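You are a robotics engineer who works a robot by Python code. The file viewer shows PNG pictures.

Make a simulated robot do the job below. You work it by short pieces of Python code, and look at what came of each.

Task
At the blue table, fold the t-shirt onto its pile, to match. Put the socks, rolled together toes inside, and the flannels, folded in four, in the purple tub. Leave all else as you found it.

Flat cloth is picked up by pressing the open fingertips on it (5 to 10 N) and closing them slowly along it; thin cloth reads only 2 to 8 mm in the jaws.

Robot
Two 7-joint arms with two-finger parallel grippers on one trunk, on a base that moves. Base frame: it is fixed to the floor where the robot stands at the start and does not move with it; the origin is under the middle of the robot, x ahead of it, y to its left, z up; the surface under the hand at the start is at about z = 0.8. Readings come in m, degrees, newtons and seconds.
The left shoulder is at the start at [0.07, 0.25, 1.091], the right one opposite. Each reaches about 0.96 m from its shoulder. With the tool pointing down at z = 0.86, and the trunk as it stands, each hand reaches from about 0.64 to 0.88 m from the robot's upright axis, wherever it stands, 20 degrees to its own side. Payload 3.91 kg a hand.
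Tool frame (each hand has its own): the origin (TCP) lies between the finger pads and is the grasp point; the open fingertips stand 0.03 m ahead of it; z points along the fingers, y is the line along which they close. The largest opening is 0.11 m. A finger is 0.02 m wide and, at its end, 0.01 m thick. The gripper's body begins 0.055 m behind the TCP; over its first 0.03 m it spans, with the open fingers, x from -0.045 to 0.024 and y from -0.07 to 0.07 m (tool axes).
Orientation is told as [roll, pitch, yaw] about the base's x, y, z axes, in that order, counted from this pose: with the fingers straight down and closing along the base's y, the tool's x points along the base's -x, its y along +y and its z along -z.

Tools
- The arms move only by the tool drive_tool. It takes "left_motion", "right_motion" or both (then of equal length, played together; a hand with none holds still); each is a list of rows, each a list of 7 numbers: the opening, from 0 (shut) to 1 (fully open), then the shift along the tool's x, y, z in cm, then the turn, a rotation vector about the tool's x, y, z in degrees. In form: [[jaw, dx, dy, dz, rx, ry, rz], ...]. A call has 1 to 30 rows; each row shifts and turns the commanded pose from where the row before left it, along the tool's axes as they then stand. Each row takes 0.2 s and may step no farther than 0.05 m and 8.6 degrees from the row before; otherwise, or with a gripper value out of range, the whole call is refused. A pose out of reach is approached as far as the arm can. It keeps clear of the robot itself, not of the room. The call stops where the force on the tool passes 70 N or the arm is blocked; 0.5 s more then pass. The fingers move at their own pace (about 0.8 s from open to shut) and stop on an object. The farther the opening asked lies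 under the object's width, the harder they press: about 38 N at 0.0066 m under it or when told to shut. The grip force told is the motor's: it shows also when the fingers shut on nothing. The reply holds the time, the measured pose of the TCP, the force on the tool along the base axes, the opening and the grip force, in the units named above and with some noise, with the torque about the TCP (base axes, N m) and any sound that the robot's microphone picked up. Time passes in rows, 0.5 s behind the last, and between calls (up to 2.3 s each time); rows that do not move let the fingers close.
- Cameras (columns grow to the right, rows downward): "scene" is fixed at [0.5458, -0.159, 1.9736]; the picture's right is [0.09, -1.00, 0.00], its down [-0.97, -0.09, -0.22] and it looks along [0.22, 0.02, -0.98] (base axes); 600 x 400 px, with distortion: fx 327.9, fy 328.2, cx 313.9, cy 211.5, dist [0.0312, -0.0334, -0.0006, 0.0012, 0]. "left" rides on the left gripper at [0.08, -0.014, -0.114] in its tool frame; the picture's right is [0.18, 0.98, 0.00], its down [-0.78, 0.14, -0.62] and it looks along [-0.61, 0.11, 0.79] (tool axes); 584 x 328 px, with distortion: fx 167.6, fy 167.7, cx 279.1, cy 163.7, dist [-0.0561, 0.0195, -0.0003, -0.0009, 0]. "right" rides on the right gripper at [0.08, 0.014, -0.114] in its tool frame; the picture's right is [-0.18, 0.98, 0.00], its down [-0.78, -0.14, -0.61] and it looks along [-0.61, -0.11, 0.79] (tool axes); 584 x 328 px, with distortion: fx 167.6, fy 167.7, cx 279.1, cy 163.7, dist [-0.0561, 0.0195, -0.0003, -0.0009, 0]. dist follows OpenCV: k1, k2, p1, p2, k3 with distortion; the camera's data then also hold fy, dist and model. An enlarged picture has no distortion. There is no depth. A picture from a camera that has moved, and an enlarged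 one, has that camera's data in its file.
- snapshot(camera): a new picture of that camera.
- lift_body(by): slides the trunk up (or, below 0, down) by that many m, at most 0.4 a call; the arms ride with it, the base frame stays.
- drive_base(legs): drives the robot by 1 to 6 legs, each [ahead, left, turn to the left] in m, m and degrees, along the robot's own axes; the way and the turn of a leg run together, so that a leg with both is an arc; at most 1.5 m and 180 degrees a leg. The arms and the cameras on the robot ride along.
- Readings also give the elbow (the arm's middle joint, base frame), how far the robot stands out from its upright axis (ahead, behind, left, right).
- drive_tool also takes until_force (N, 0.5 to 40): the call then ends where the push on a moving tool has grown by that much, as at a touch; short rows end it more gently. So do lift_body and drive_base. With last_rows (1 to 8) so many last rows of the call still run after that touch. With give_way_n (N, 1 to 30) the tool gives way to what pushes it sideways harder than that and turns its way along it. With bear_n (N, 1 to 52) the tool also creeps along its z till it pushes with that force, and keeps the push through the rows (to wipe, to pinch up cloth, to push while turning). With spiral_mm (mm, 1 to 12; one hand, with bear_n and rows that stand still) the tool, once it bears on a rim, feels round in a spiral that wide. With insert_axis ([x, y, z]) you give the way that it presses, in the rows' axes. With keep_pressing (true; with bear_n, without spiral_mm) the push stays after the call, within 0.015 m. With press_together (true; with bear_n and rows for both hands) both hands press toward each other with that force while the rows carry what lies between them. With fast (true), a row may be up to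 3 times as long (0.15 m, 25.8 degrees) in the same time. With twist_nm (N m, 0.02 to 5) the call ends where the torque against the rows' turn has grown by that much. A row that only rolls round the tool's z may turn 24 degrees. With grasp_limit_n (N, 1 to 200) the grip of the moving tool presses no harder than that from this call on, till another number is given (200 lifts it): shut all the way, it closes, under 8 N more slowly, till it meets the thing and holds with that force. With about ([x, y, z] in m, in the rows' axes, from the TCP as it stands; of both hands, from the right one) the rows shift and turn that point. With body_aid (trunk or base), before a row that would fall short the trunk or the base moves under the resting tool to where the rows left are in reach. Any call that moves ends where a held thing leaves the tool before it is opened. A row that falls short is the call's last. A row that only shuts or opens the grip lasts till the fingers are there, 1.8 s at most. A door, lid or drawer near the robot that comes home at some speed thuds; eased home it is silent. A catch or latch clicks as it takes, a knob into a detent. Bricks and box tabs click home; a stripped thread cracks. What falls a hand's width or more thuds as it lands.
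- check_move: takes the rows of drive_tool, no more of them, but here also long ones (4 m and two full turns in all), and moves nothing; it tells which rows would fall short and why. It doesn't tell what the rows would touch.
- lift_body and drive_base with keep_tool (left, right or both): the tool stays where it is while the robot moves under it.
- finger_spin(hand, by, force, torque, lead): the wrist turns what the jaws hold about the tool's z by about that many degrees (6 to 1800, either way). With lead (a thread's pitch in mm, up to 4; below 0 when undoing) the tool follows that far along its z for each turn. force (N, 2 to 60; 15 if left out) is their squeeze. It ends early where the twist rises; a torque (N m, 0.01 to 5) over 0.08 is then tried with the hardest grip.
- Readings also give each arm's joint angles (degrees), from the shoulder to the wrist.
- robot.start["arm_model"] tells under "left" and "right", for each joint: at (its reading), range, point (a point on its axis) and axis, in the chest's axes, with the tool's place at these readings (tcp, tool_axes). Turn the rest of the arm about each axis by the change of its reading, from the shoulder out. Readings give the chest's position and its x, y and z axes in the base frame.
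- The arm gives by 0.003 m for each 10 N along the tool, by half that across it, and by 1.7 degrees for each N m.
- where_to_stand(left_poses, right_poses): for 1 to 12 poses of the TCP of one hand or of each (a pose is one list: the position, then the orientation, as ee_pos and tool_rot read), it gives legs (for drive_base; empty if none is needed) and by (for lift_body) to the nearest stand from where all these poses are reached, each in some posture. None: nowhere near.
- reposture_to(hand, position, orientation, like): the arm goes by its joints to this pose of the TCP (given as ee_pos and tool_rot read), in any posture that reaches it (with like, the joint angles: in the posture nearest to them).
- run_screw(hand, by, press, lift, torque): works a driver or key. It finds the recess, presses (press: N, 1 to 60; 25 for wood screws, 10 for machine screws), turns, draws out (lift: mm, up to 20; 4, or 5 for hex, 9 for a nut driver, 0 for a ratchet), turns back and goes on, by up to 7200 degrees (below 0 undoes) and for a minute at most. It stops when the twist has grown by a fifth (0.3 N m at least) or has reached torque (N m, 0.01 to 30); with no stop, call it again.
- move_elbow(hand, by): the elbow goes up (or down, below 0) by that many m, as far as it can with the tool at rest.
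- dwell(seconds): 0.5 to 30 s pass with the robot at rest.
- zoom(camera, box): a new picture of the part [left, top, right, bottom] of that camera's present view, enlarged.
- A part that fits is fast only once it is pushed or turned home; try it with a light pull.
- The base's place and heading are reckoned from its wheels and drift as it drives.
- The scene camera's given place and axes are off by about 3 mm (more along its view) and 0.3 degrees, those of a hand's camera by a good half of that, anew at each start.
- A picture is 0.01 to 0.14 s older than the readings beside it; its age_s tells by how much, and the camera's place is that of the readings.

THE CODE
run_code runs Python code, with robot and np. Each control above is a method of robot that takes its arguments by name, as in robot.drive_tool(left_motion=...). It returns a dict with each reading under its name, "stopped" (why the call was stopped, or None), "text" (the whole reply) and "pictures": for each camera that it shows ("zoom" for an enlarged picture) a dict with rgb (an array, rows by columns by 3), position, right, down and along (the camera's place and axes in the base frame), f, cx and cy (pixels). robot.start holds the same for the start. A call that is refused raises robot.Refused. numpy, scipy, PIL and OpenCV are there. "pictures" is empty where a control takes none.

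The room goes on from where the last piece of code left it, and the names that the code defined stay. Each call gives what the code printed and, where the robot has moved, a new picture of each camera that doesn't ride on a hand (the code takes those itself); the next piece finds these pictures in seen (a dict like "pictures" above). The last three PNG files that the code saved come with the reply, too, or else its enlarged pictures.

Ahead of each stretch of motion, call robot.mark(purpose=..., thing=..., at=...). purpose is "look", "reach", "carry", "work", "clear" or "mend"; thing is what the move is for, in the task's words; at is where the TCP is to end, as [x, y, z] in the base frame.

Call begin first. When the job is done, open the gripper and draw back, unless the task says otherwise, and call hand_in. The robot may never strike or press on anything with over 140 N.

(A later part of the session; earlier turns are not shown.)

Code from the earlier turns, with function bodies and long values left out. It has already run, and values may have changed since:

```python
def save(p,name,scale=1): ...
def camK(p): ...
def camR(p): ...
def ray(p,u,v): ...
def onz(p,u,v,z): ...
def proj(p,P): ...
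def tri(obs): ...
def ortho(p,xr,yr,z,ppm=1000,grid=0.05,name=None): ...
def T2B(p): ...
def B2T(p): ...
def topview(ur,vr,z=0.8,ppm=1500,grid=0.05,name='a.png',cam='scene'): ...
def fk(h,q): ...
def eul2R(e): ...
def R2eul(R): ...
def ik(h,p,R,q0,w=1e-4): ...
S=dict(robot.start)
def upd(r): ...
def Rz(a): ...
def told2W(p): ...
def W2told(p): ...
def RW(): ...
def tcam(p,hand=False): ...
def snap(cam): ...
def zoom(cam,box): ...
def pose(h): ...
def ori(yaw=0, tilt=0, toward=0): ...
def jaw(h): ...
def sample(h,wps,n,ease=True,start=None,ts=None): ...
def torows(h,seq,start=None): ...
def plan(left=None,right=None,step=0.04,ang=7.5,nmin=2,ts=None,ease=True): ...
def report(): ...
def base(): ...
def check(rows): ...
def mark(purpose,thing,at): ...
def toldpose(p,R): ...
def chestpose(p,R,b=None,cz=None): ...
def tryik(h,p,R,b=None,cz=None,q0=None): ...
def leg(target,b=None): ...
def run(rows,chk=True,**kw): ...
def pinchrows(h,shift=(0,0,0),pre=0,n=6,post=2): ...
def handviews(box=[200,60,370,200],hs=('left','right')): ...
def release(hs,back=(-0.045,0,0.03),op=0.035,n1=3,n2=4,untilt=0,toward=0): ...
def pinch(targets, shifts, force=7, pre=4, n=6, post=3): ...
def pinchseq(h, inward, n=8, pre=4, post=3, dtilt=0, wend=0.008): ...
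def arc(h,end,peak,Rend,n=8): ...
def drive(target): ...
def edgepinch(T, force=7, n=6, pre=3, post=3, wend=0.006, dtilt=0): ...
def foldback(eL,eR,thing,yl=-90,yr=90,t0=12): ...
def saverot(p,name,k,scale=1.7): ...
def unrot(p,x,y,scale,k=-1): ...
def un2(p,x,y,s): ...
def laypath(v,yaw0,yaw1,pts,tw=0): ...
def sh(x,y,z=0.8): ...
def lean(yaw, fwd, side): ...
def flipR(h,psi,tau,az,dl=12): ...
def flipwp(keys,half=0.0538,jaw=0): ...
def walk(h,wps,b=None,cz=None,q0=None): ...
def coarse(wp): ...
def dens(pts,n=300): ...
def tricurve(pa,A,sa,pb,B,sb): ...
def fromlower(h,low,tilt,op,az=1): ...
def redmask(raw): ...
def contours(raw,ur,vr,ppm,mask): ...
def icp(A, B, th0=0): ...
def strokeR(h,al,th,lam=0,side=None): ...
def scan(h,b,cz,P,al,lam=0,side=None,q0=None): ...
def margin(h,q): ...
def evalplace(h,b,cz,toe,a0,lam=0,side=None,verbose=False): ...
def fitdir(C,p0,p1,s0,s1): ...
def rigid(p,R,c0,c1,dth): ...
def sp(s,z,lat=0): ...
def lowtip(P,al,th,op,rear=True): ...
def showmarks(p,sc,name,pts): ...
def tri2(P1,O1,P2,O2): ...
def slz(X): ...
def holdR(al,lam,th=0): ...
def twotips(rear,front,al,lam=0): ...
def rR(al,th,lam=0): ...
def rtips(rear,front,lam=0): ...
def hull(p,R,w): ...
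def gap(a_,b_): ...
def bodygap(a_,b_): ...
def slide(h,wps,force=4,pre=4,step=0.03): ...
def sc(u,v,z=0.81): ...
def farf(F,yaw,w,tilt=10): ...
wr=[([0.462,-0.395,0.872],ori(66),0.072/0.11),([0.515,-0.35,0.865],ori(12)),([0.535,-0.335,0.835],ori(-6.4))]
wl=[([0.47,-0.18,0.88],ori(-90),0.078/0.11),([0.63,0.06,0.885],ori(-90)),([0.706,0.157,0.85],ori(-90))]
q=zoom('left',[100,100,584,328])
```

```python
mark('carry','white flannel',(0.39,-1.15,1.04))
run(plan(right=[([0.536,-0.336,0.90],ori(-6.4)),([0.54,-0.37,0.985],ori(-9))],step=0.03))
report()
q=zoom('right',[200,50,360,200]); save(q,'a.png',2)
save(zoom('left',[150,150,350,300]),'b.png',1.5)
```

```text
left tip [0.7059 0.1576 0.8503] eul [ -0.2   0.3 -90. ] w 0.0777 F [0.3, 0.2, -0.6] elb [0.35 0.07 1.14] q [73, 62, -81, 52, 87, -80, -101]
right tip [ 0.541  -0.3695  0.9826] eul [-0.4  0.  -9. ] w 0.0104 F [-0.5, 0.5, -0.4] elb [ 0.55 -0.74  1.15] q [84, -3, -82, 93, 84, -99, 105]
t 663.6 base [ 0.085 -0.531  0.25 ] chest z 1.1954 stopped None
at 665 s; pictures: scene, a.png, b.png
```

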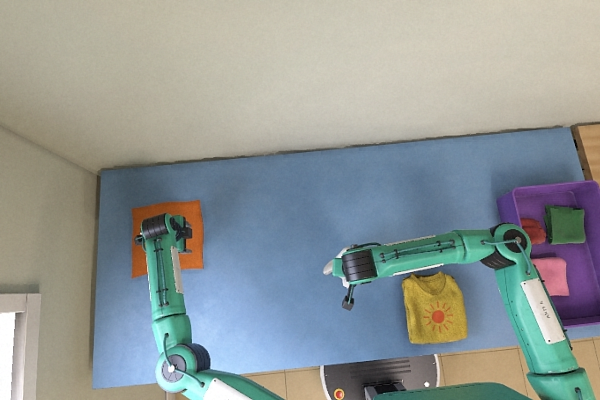

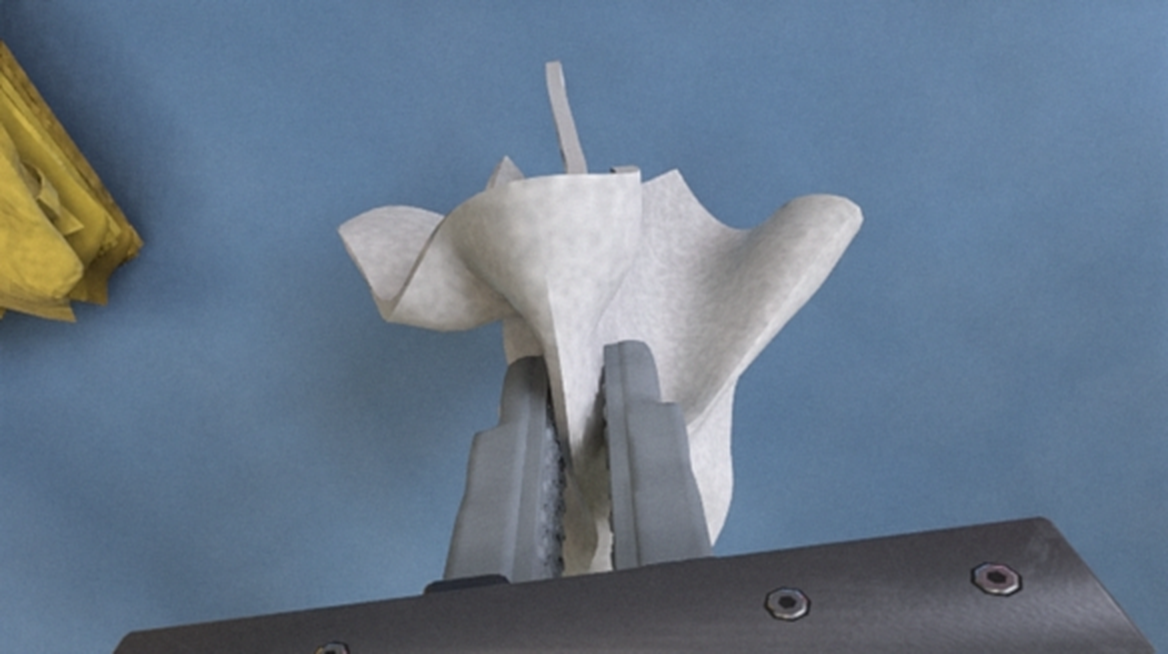

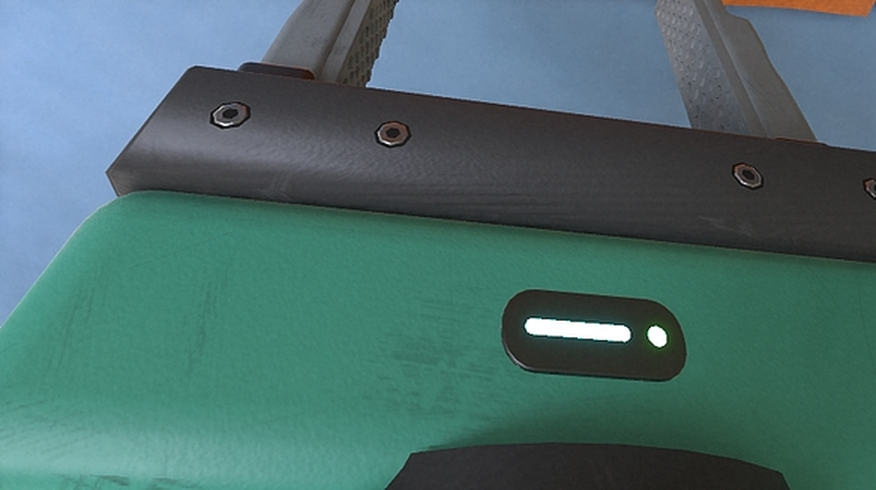

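```python
mark('carry','white flannel',(0.49,-1.16,0.83))
run(plan(right=[([0.54,-0.56,1.05],ori(-30)),([0.47,-0.93,1.07],ori(-78,4,180)),([0.415,-1.13,1.05],ori(-90,14,180)),([0.40,-1.158,0.955],ori(-90,28,180))],step=0.04))
report()
q=snap('right'); save(q,'a.png',2)
qS,_=topview((0.27,0.80),(-1.29,-0.90),z=0.81,ppm=1700,name='c.png')
```

```text
left tip [0.7055 0.1565 0.8511] eul [ -0.2   0.4 -90. ] w 0.0777 F [0.2, -0.3, 0.0] elb [0.35 0.06 1.14] q [73, 62, -81, 51, 87, -80, -101]
right tip [ 0.3975 -1.1575  0.9568] eul [-28.1  -0.1 -90.3] w 0.0099 F [0.0, -0.6, -0.1] elb [ 0.13 -1.18  1.2 ] q [80, 97, -87, 103, 93, -110, 97]
t 673.8 base [ 0.085 -0.531  0.25 ] chest z 1.1925 stopped None
at 674 s; pictures: scene, a.png, c.png
```

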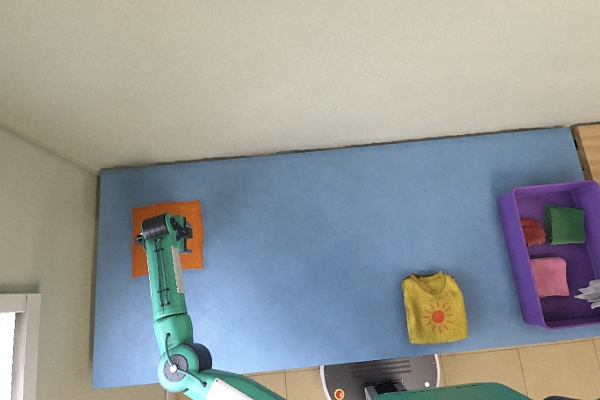

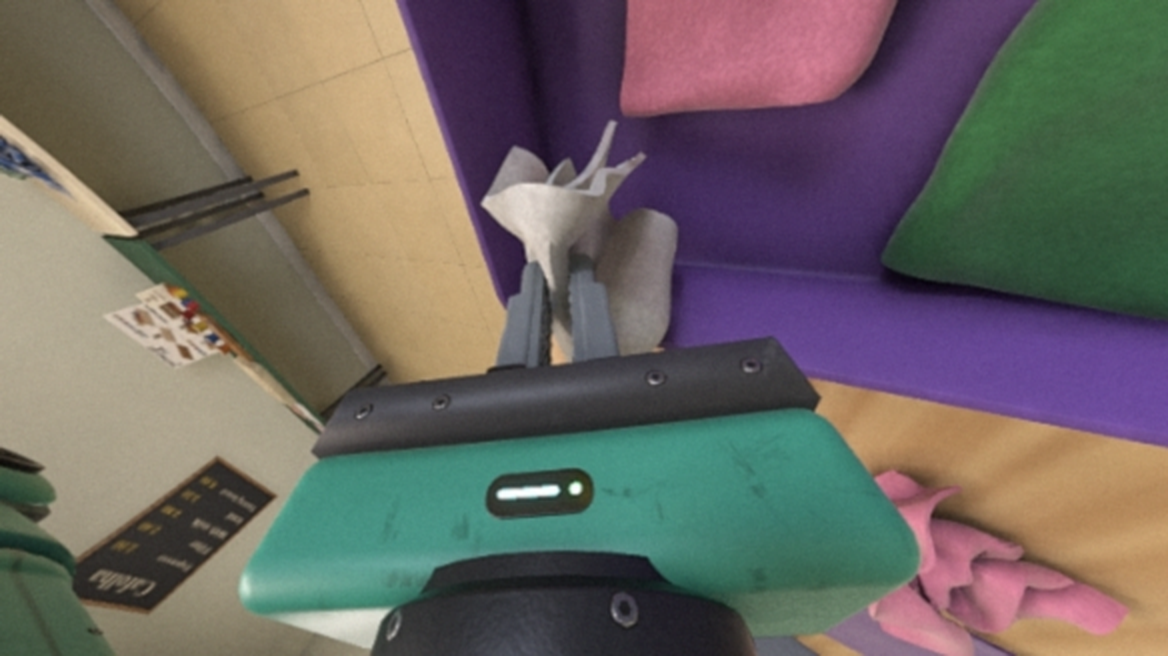

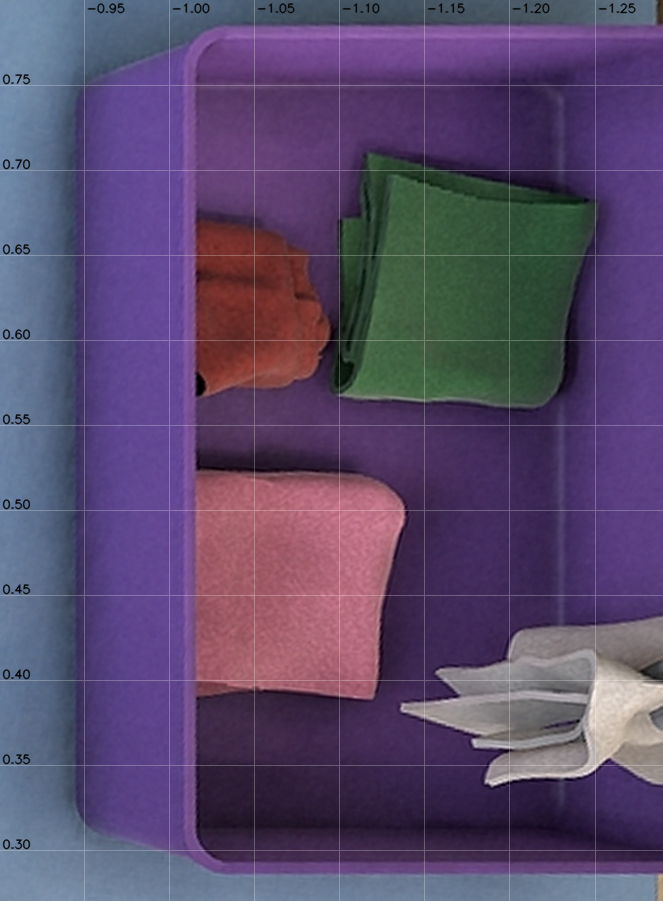

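```python
q0=q
for lab,px,s in [('A',(643,155),(0.404,-1.157)),('B',(613,122),(0.383,-1.136)),('C',(570,160),(0.363,-1.178)),('D',(517,147),(0.339,-1.186)),('flute',(655,210),(0.422,-1.202))]:
    X,e=tri([(q0,px[0]/2,px[1]/2),sc(*s)]); print(lab,X.round(4),np.round(e,4))
save(zoom('right',[225,45,365,190]),'a.png',2)
save(zoom('scene',[560,265,600,320]),'b.png',1.5)
```

```text
A [ 0.407  -1.1313  0.8432] [0.0001 0.0001]
B [ 0.3873 -1.1105  0.8429] [0.0009 0.0009]
C [ 0.3718 -1.1232  0.8787] [0.0005 0.0005]
D [ 0.3536 -1.1084  0.9056] [0.0012 0.0012]
flute [ 0.4237 -1.1569  0.8681] [0.0028 0.0028]
at 674 s; pictures: a.png, b.png
```

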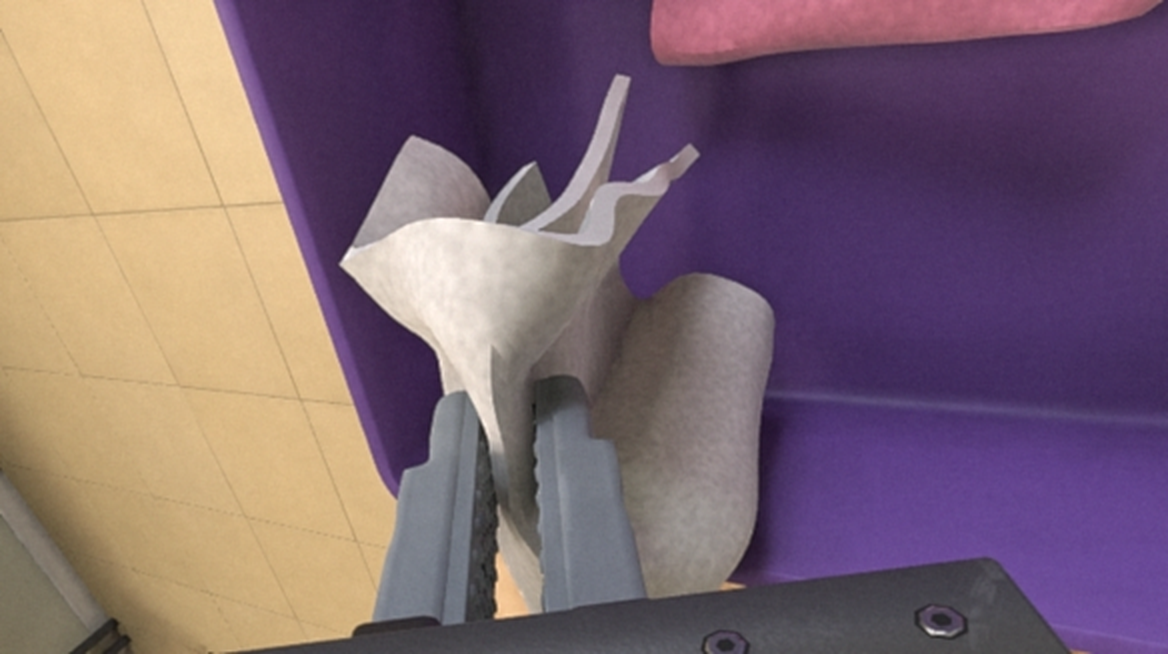

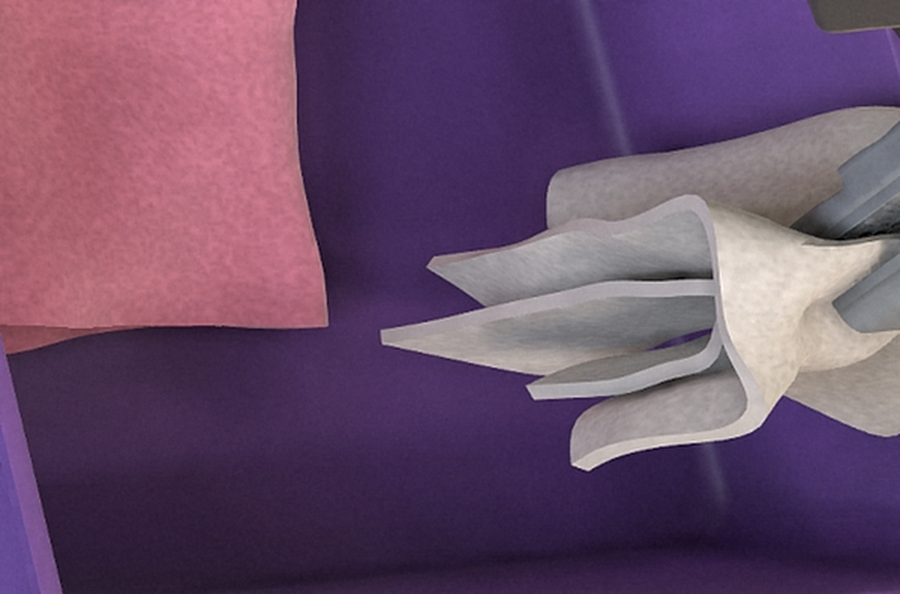

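```python
run(plan(right=[([0.378,-1.16,0.926],ori(-90,32,180)),([0.415,-1.161,0.892],ori(-90,36,180)),([0.465,-1.161,0.852],ori(-90,40,180)),([0.497,-1.161,0.829],ori(-90,40,180))],step=0.018))
report()
q0=snap('right'); save(q0,'a.png',2)
qS,_=topview((0.30,0.60),(-1.29,-1.02),z=0.81,ppm=3000,name='c.png')
```

```text
left tip [0.7055 0.1566 0.8511] eul [ -0.2   0.4 -90. ] w 0.0777 F [0.3, 0.1, -0.2] elb [0.35 0.07 1.14] q [73, 62, -81, 52, 87, -80, -101]
right tip [ 0.497  -1.1607  0.8292] eul [-39.9   0.2 -89.9] w 0.0096 F [0.0, -0.1, 0.4] elb [ 0.29 -1.15  1.15] q [72, 72, -96, 73, 93, -106, 92]
t 678.0 base [ 0.085 -0.531  0.25 ] chest z 1.1923 stopped None
at 678 s; pictures: scene, a.png, c.png
```

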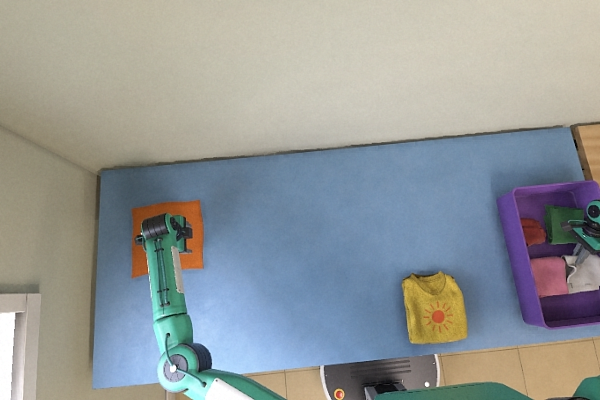

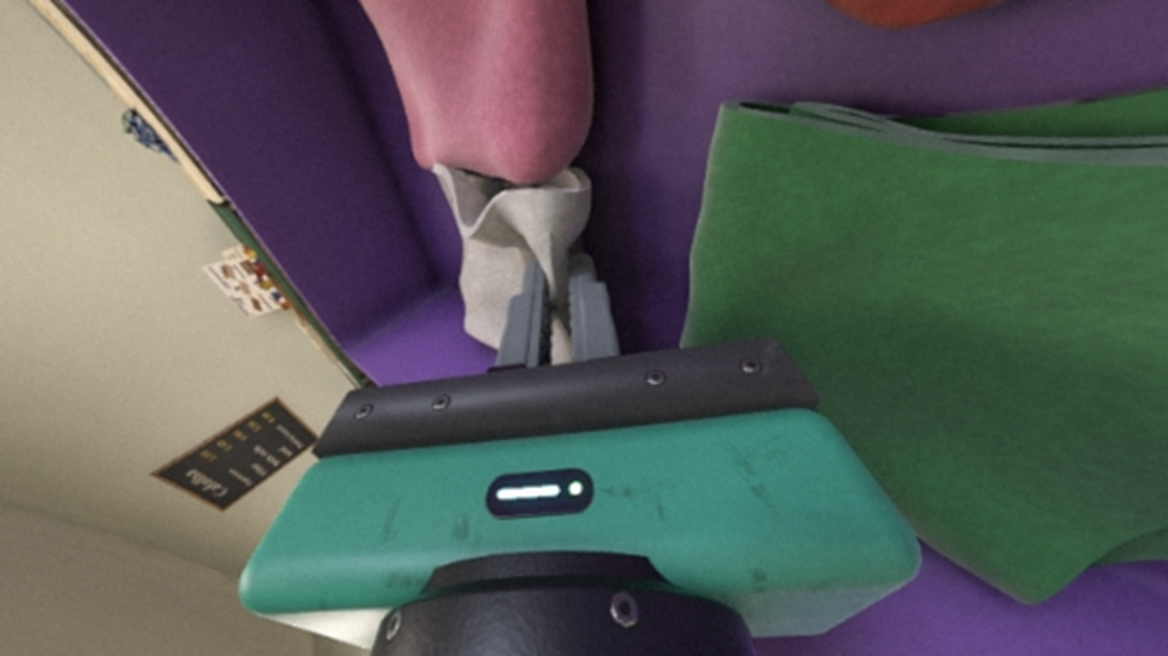

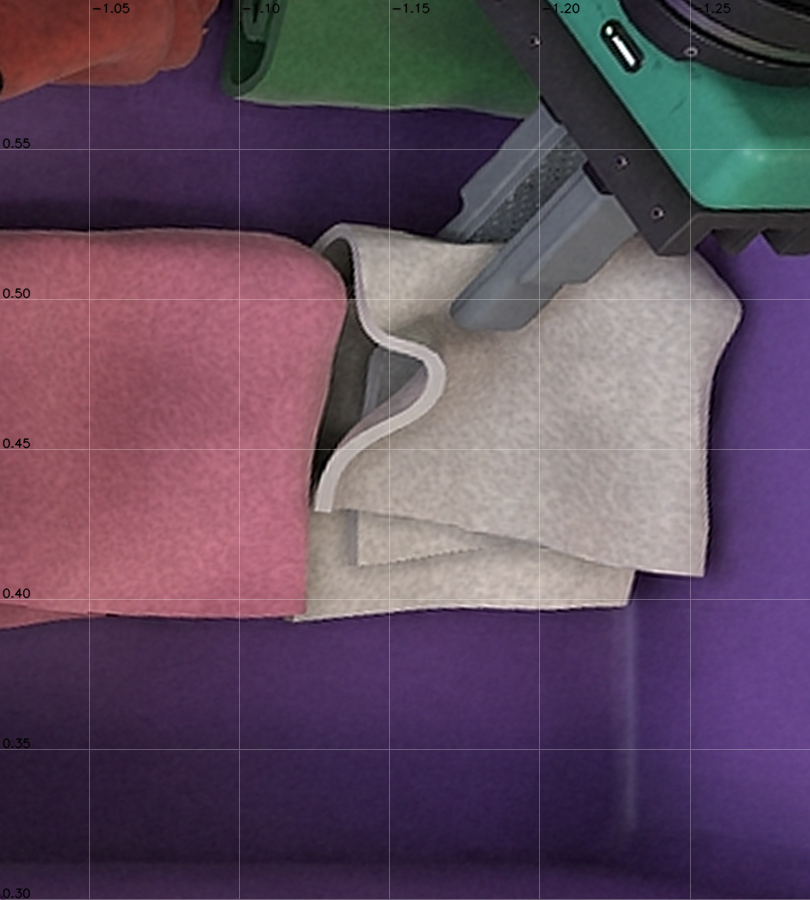

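```python
mark('clear','white flannel',(0.537,-1.161,0.89))
release(['right'],back=(+0.04,0,0.055),op=0.036,untilt=18,toward=180)
report()
q0=snap('right'); save(q0,'a.png',2)
qS,_=topview((0.30,0.60),(-1.29,-1.02),z=0.81,ppm=3000,name='c.png')
```

```text
left tip [0.7056 0.1565 0.8511] eul [ -0.2   0.4 -90. ] w 0.0777 F [0.3, 0.0, -0.4] elb [0.35 0.07 1.14] q [73, 62, -81, 52, 87, -80, -101]
right tip [ 0.5352 -1.1605  0.8894] eul [-22.1  -0.2 -89.7] w 0.0357 F [0.2, -0.4, 0.1] elb [ 0.25 -1.17  1.17] q [78, 79, -89, 83, 90, -100, 94]
t 680.5 base [ 0.085 -0.531  0.25 ] chest z 1.1923 stopped None
at 681 s; pictures: scene, a.png, c.png
```

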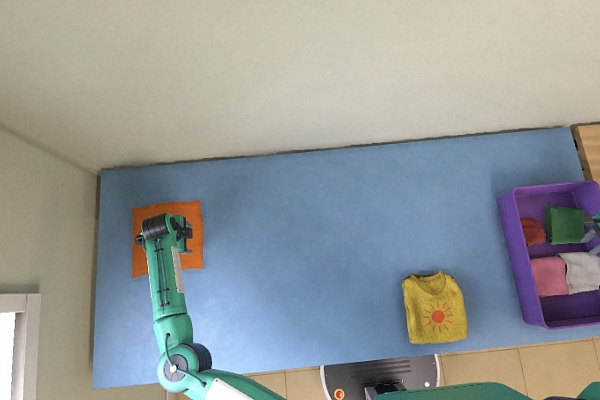

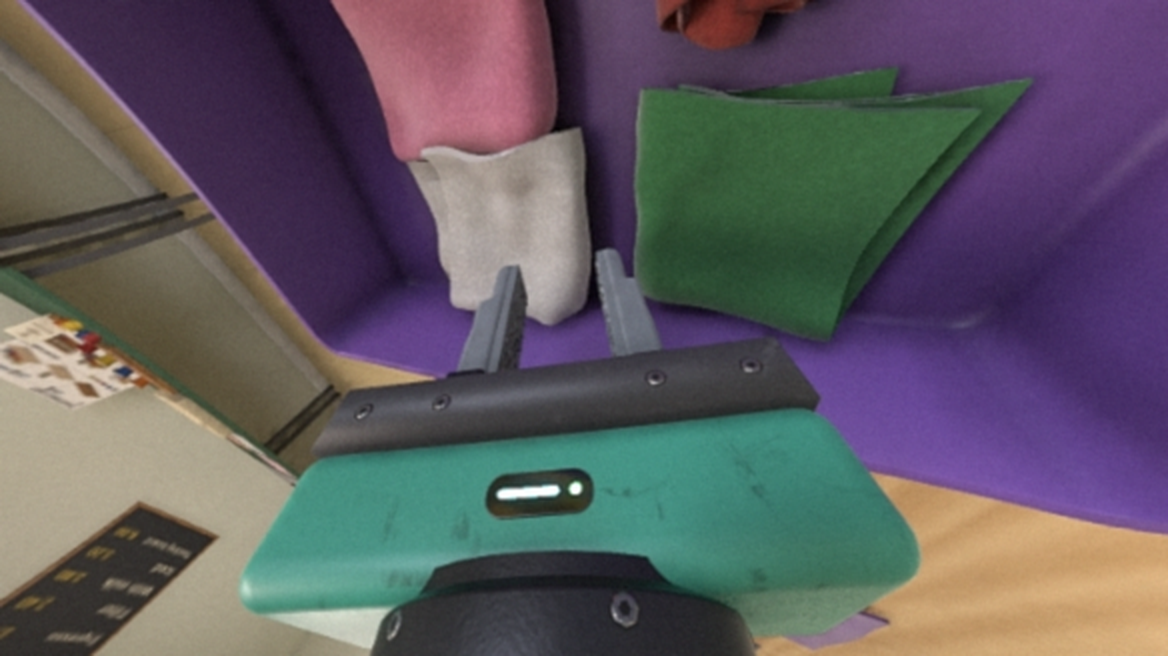

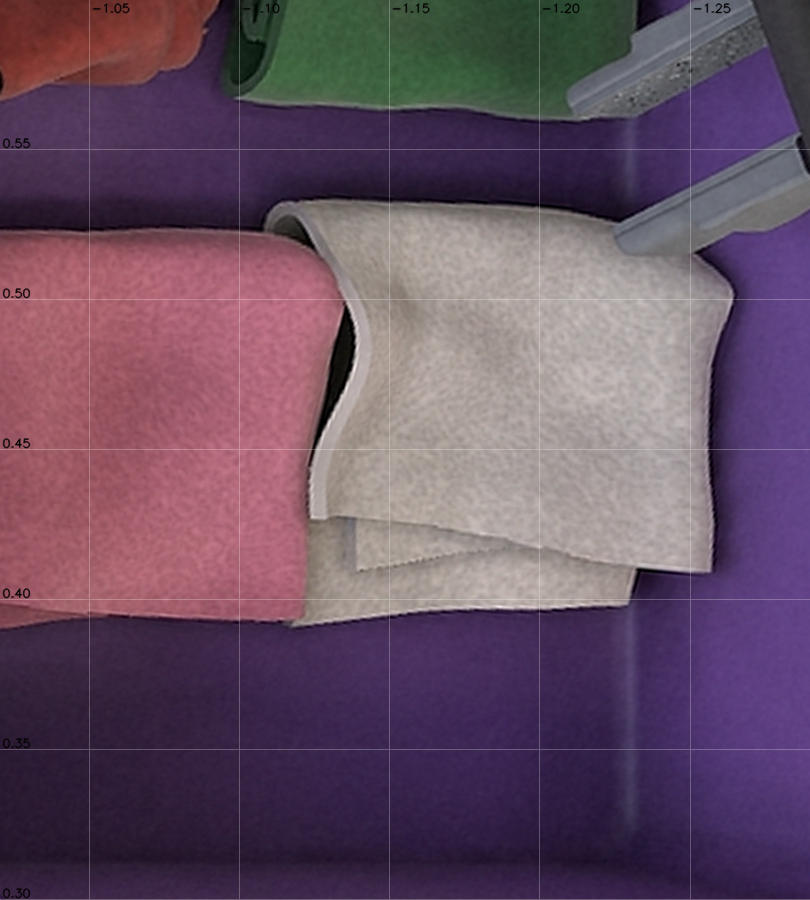

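```python
qR=zoom('right',[190,50,310,170]); save(qR,'a.png',2)
qZ=zoom('scene',[552,245,600,300]); save(qZ,'b.png',2)
print(qR['rgb'].shape,qZ['rgb'].shape)
```

```text
(327, 584, 3) (396, 600, 3)
at 681 s; pictures: a.png, b.png
```

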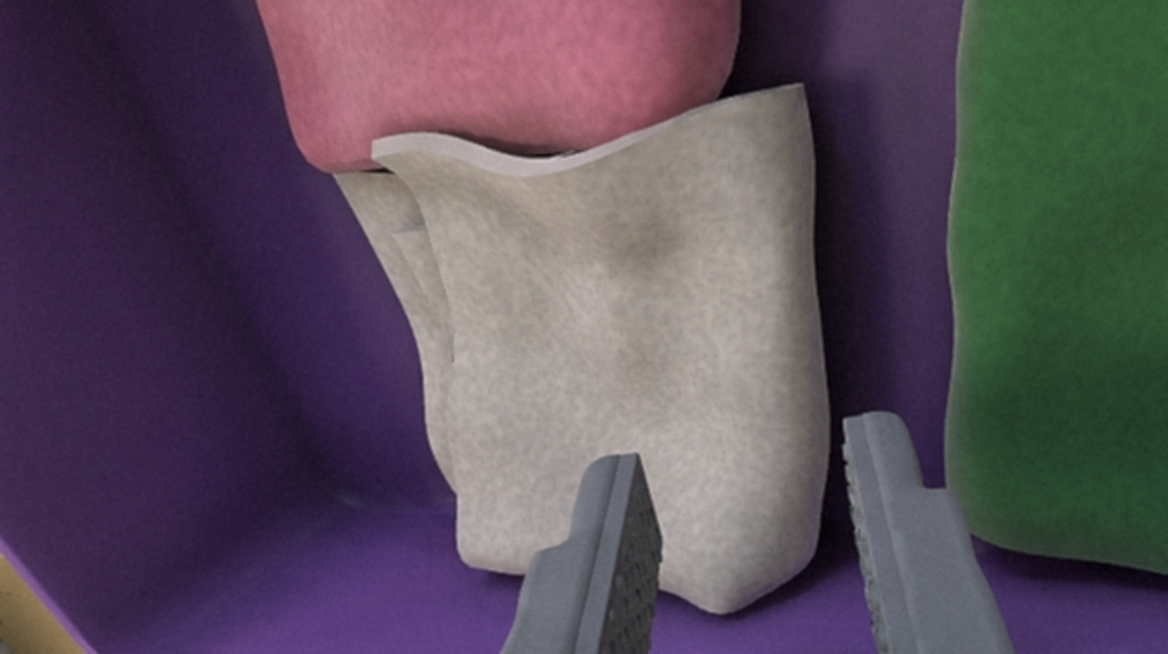

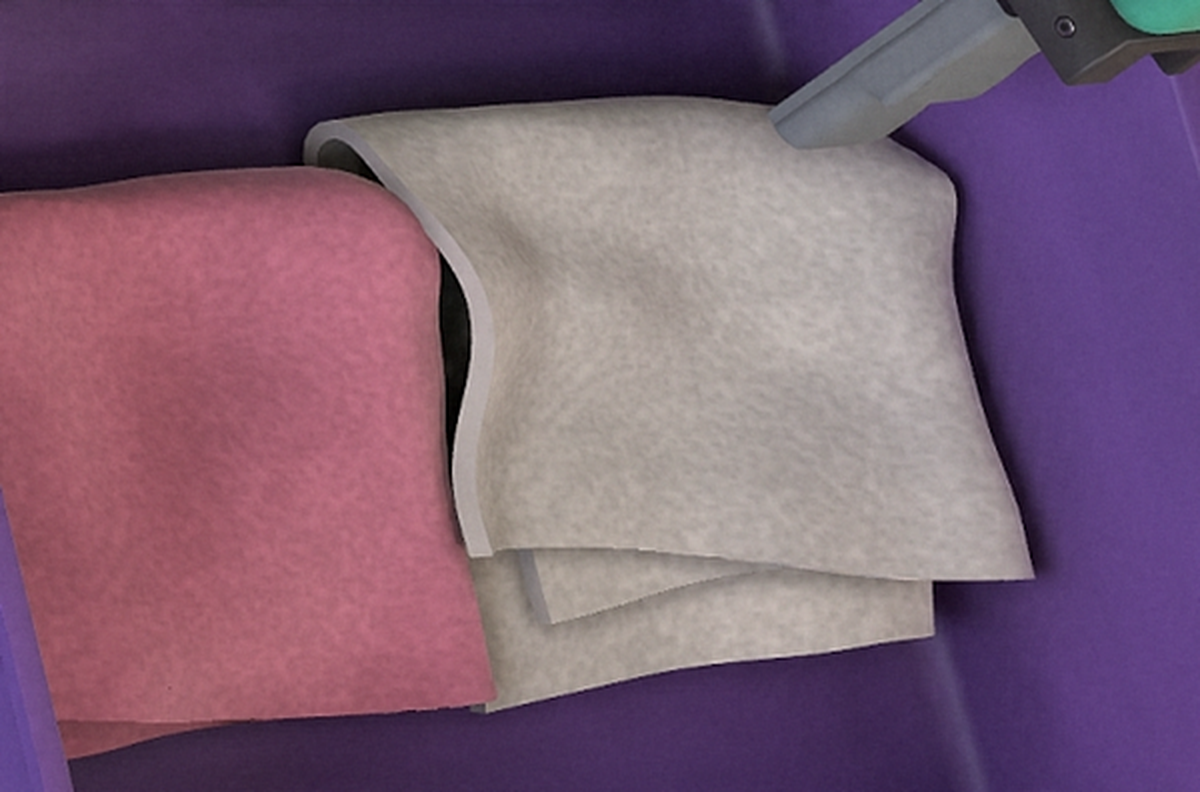

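```python
A=[(492,555),(478,500),(483,430),(494,350),(482,290),(445,225),(390,170),(345,126)]
B=[(372,158),(410,151),(450,157),(490,170),(530,176),(580,163),(640,132),(720,100),(803,86)]
tricurve(qZ,A,2,qR,B,2)
for lab,a,b in [('top outer corner',(492,555),(372,158)),('top inner corner',(552,624),(393,233)),('top fold-side corner',(1034,578),(462,562)),('centre corner',(955,185),(725,613))]:
    X,e=tri([(qZ,a[0]/2,a[1]/2),(qR,b[0]/2,b[1]/2)]); print(lab,X.round(4),np.round(e,4))
print('bottom corner',onz(qZ,485/2,712/2,0.81).round(4),'bottom right',onz(qZ,934/2,634/2,0.812).round(4))
```

```text
[ 0.4285 -1.1093  0.8366] miss 0.0011 i 0
[ 0.4413 -1.1077  0.8387] miss 0.0 i 21
[ 0.4573 -1.1086  0.8447] miss 0.0 i 48
[ 0.4753 -1.1119  0.8502] miss 0.0 i 88
[ 0.4892 -1.1125  0.8505] miss 0.0 i 126
[ 0.5049 -1.1093  0.8485] miss 0.0001 i 175
[ 0.5189 -1.1069  0.839 ] miss 0.0 i 234
[ 0.5304 -1.1077  0.8271] miss 0.0001 i 286
top outer corner [ 0.4288 -1.1089  0.8363] [0.0006 0.0006]
top inner corner [ 0.4108 -1.1298  0.8211] [0.0009 0.0009]
top fold-side corner [ 0.4123 -1.2211  0.8487] [0.0023 0.0023]
centre corner [ 0.5024 -1.2274  0.8509] [0.0017 0.0017]
bottom corner [ 0.391  -1.1179  0.81  ] bottom right [ 0.3985 -1.228   0.812 ]
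at 681 s; pictures: none, as the robot has not moved
```

```python
def nearf(N,w,tilt=18,yaw=-90):
    R=ori(yaw,tilt,0); y=R[:,1]*np.sign(R[0,1]); return (np.array(N,float)+y*w/2,R,w/0.11)
wr=[([0.485,-1.145,0.885],ori(-90,0,0),0.055/0.11),nearf((0.402,-1.132,0.842),0.064),nearf((0.402,-1.132,0.826),0.064)]
walk('right',wr)
for w in wr[1:]+[nearf((0.402,-1.132,0.8065),0.038)]:
    H=hull(w[0],w[1],w[2]*0.11); m=H[:,2]<0.915; print(w[0].round(3),'min u below rim',H[m,0].min().round(3),'v',H[m,1].min().round(3),H[m,1].max().round(3))
```

```text
right [ 0.485 -1.145  0.885] err 0.0 q [78, 97, -93, 105, 88, -76, 99] el [ 0.12 -1.18  1.2 ] wr [ 0.48 -1.15  1.11] camz 1.029
right [ 0.432 -1.132  0.852] err 0.0 q [78, 112, -104, 118, 78, -48, 100] el [ 0.02 -1.16  1.21] wr [ 0.36 -1.13  1.06] camz 0.989
right [ 0.432 -1.132  0.836] err 0.0 q [78, 111, -107, 117, 77, -46, 101] el [ 0.03 -1.16  1.21] wr [ 0.36 -1.13  1.05] camz 0.973
[ 0.432 -1.132  0.852] min u below rim 0.34 v -1.156 -1.108
[ 0.432 -1.132  0.836] min u below rim 0.335 v -1.177 -1.108
[ 0.42  -1.132  0.812] min u below rim 0.315 v -1.177 -1.108
at 681 s; pictures: none, as the robot has not moved
```

```python
p=zoom('scene',[520,290,600,340]); 
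wr=[([0.485,-1.145,0.885],ori(-90,2,180),0.055/0.11),nearf((0.404,-1.132,0.85),0.066,12),nearf((0.402,-1.132,0.829),0.066,13)]
mark('mend','white flannel',nearf((0.402,-1.132,0.807),0.042,13)[0])
run(plan(right=wr,step=0.025))
report()
q0=snap('right'); save(q0,'a.png',2)
qR=zoom('right',[200,50,370,200]); save(qR,'b.png',2)
qS,_=topview((0.27,0.60),(-1.29,-1.0),z=0.81,ppm=3000,name='c.png')
```

```text
left tip [0.7057 0.1564 0.851 ] eul [ -0.2   0.4 -90. ] w 0.0777 F [-0.1, -0.1, -0.4] elb [0.35 0.06 1.14] q [73, 61, -81, 51, 87, -80, -101]
right tip [ 0.4339 -1.1315  0.8362] eul [ 13.    0.  -89.9] w 0.0647 F [-0.1, 0.6, -0.2] elb [ 0.05 -1.17  1.22] q [74, 109, -102, 116, 80, -50, 101]
t 682.9 base [ 0.085 -0.531  0.25 ] chest z 1.1931 stopped None
at 683 s; pictures: scene, a.png, b.png, c.png
```

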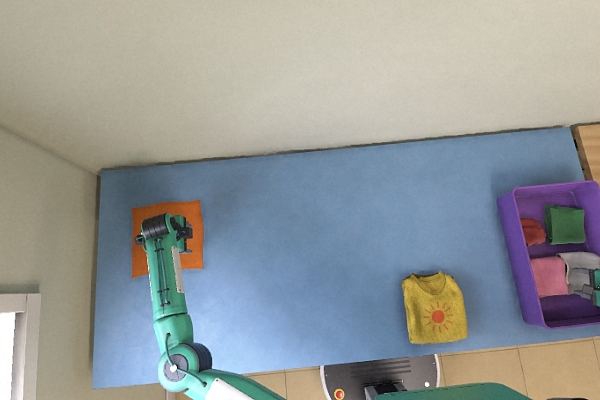

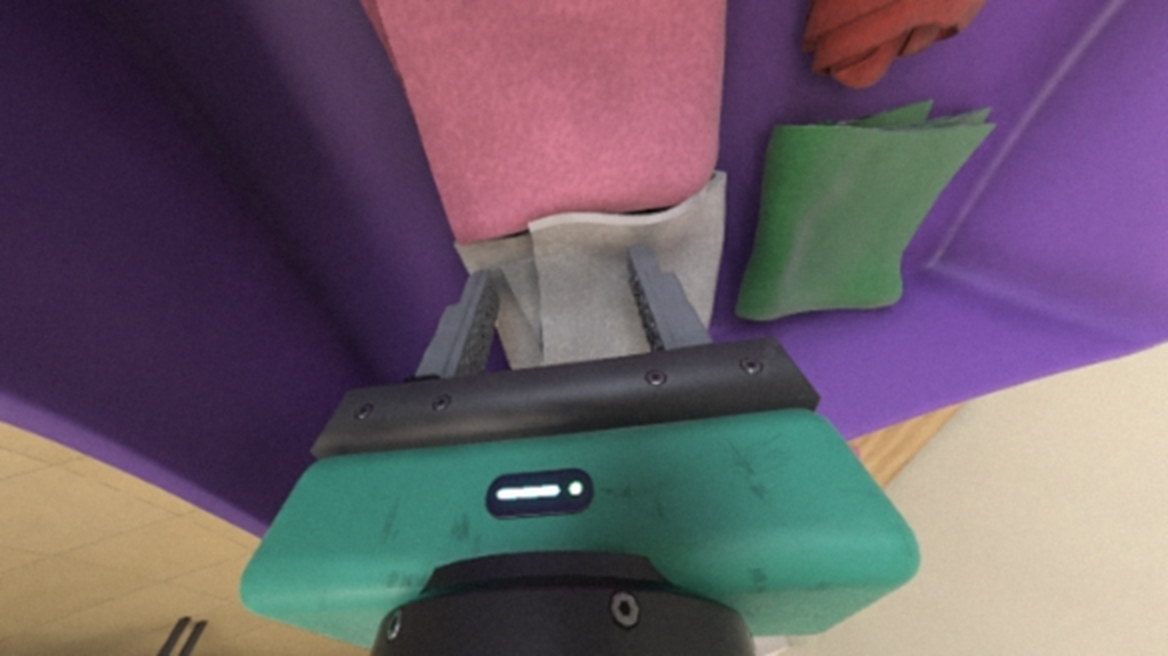

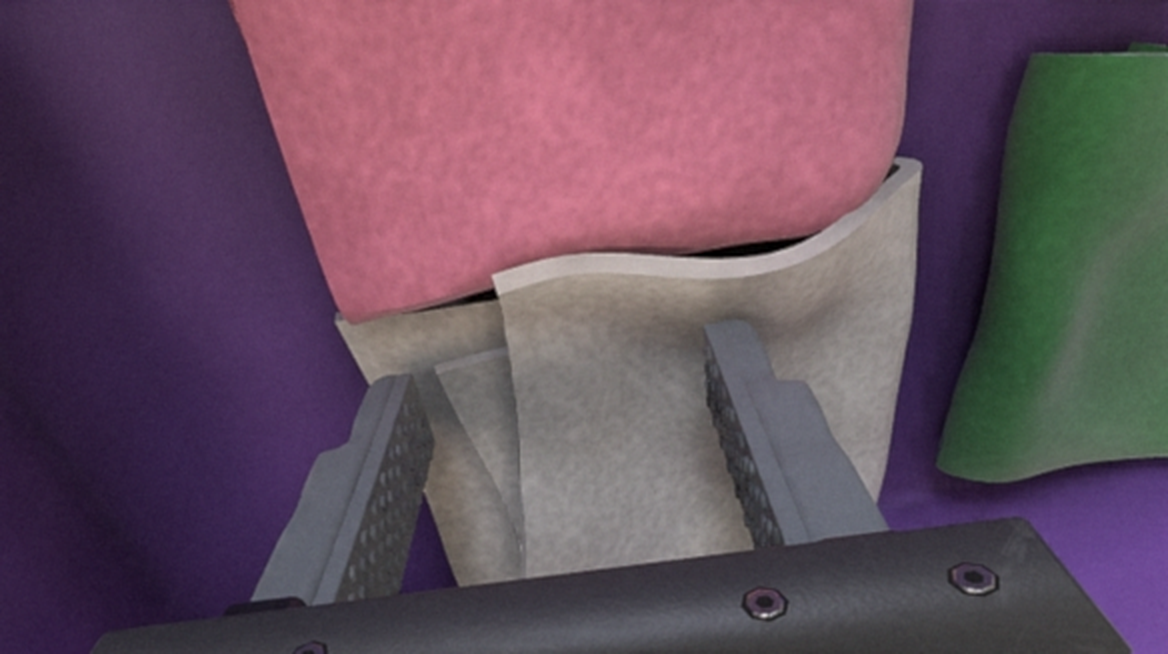

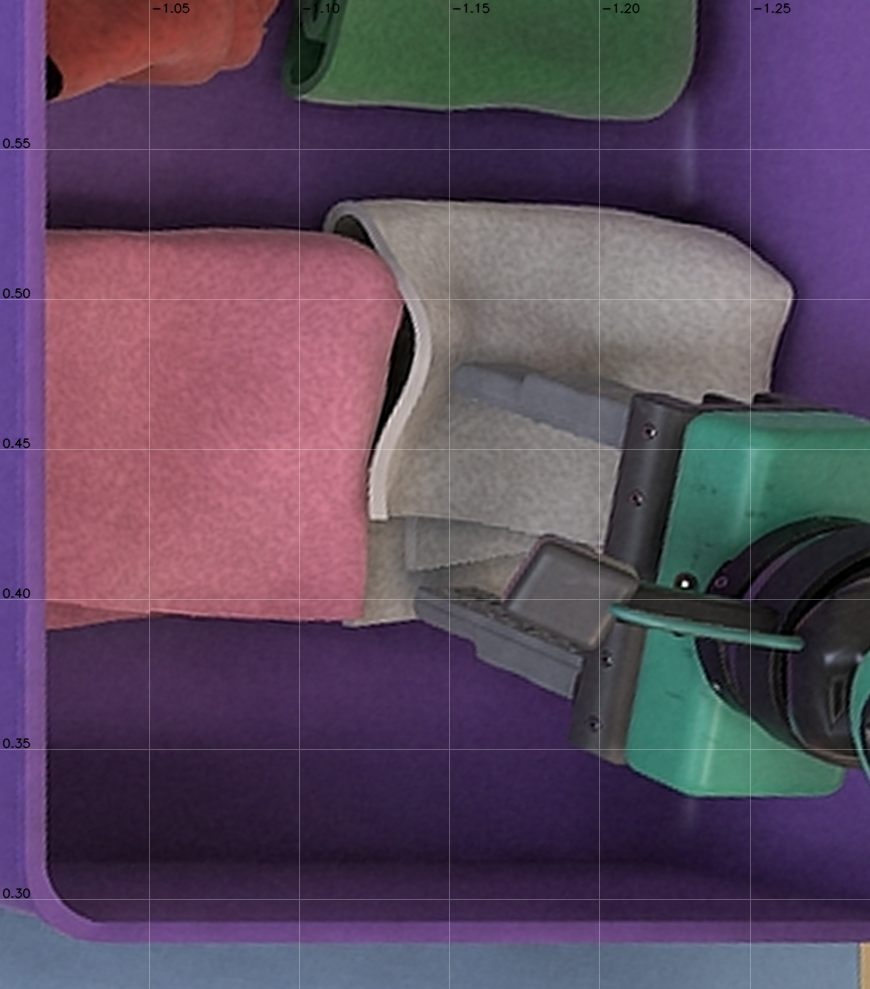

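```python
def sc(u,v,z=0.81):
    x=proj(qS,np.array([[u,v,z]]))[0]; return (qS,x[0],x[1])
for lab,px,s in [('bottom corner',(337,320),(0.391,-1.1155)),('inner top',(437,372),(0.4095,-1.139)),('outer top',(498,293),(0.427,-1.129)),('pink corner',(348,322),(0.3935,-1.121))]:
    X,e=tri([(qR,px[0]/2,px[1]/2),sc(*s)]); print(lab,X.round(4),np.round(e,4), 'hand-only',onz(qR,px[0]/2,px[1]/2,X[2]).round(4))
for x in [(60,420),(160,475),(262,535)]: print('rim',onz(q0,x[0]/2,x[1]/2,0.91).round(3))
print(onz(*sc(0.293,-1.15),0.91))
```

```text
bottom corner [ 0.3916 -1.1089  0.8191] [0.0002 0.0002] hand-only [ 0.3914 -1.1089  0.8191]
inner top [ 0.4107 -1.1201  0.8348] [0.0008 0.0008] hand-only [ 0.4099 -1.12    0.8348]
outer top [ 0.4277 -1.1044  0.8418] [0.0015 0.0015] hand-only [ 0.4263 -1.1038  0.8418]
pink corner [ 0.3953 -1.1058  0.8305] [0.0001 0.0001] hand-only [ 0.3952 -1.1058  0.8305]
rim [ 0.313 -1.091  0.91 ]
rim [ 0.311 -1.115  0.91 ]
rim [ 0.309 -1.155  0.91 ]
[ 0.3113121 -1.0732691  0.91     ]
at 683 s; pictures: none, as the robot has not moved
```

```python
run(plan(right=[nearf((0.4015,-1.132,0.812),0.066,13)],step=0.01))
p,R=pose('right'); y=R[:,1]*np.sign(R[0,1]); w0=0.066
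seq=[(p,R,w0/0.11)]*3+[(p-y*(w0-w)/2,R,w/0.11) for w in np.linspace(w0,0.042,7)[1:]]
seq+=[seq[-1]]
run({'right':torows('right',seq)},chk=False,bear_n=3)
report()
qR=zoom('right',[200,50,370,200]); save(qR,'b.png',2)
qS,_=topview((0.27,0.60),(-1.29,-1.0),z=0.81,ppm=3000,name='c.png')
```

```text
left tip [0.7054 0.1568 0.8508] eul [ -0.2   0.4 -90. ] w 0.0777 F [0.0, 0.1, -0.5] elb [0.35 0.06 1.14] q [73, 61, -81, 51, 87, -80, -101]
right tip [ 0.4233 -1.1319  0.8158] eul [ 13.3   0.4 -90. ] w 0.0412 F [0.6, 0.6, 3.1] elb [ 0.05 -1.17  1.22] q [72, 108, -104, 116, 78, -46, 101]
t 686.1 base [ 0.085 -0.531  0.25 ] chest z 1.1931 stopped None
at 686 s; pictures: scene, b.png, c.png
```

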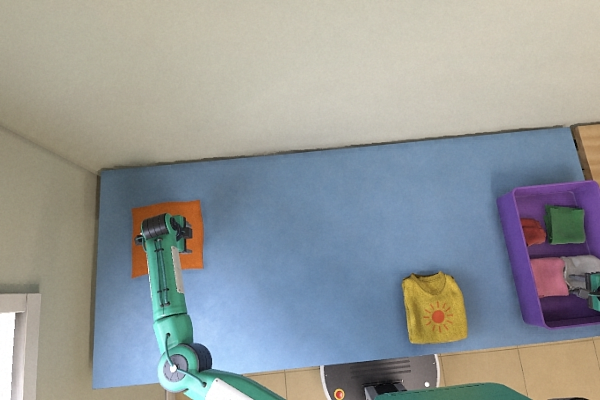

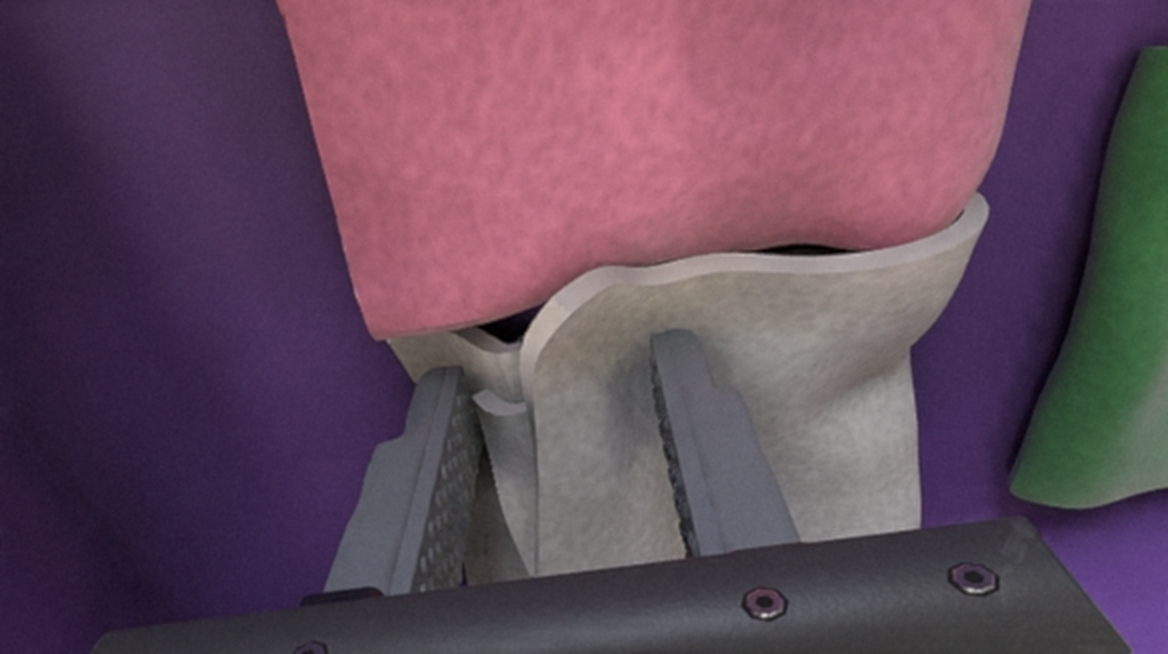

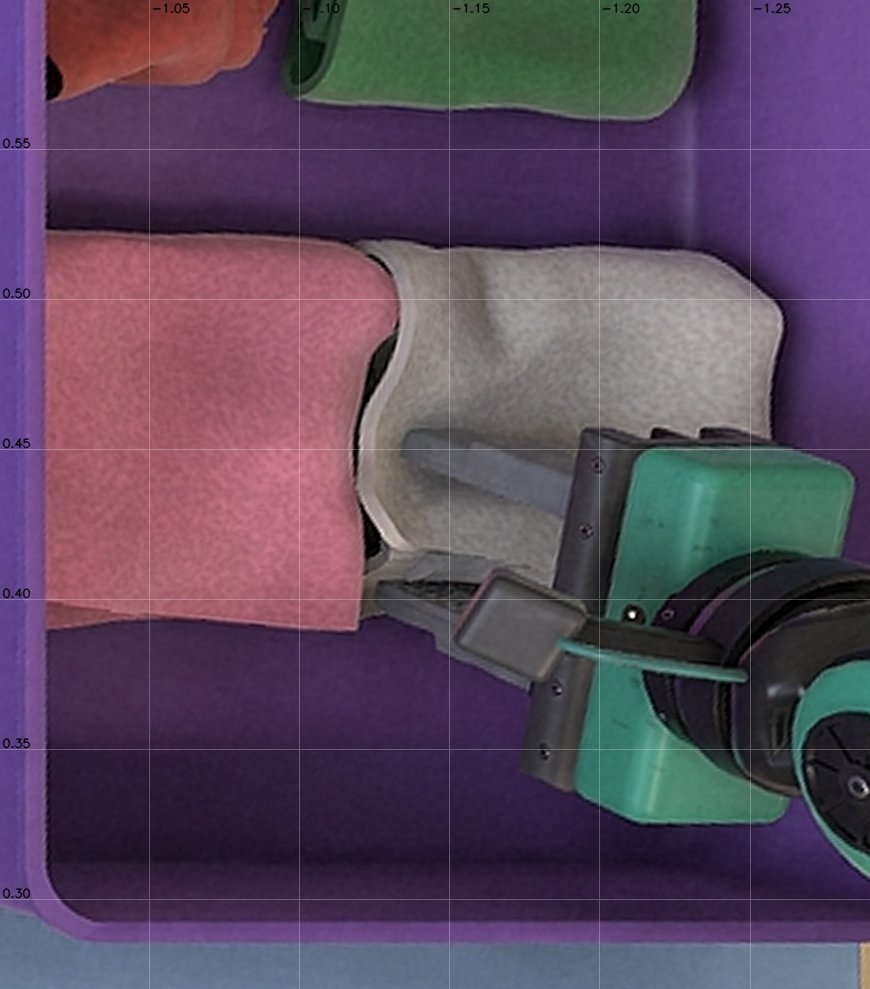

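```python
p,R=pose('right')
mark('clear','white flannel',(0.43,-1.125,0.90))
run(plan(right=[(p+[0.0,0,0.035],R),([0.43,-1.125,0.90],ori(-90,12,0))],step=0.018))
report()
q0=snap('right'); save(q0,'a.png',2)
qR=zoom('right',[200,40,370,190]); save(qR,'b.png',2)
qS,_=topview((0.27,0.60),(-1.29,-1.0),z=0.81,ppm=3000,name='c.png')
```

```text
left tip [0.7055 0.1566 0.8511] eul [ -0.2   0.4 -90. ] w 0.0777 F [0.2, -0.1, -0.5] elb [0.35 0.06 1.13] q [73, 61, -81, 51, 87, -80, -101]
right tip [ 0.4309 -1.1252  0.8983] eul [ 12.   -0.2 -90.4] w 0.0412 F [-0.5, 0.4, -0.3] elb [ 0.03 -1.16  1.23] q [75, 112, -93, 120, 84, -60, 100]
t 688.3 base [ 0.085 -0.531  0.25 ] chest z 1.1928 stopped None
at 688 s; pictures: scene, a.png, b.png, c.png
```

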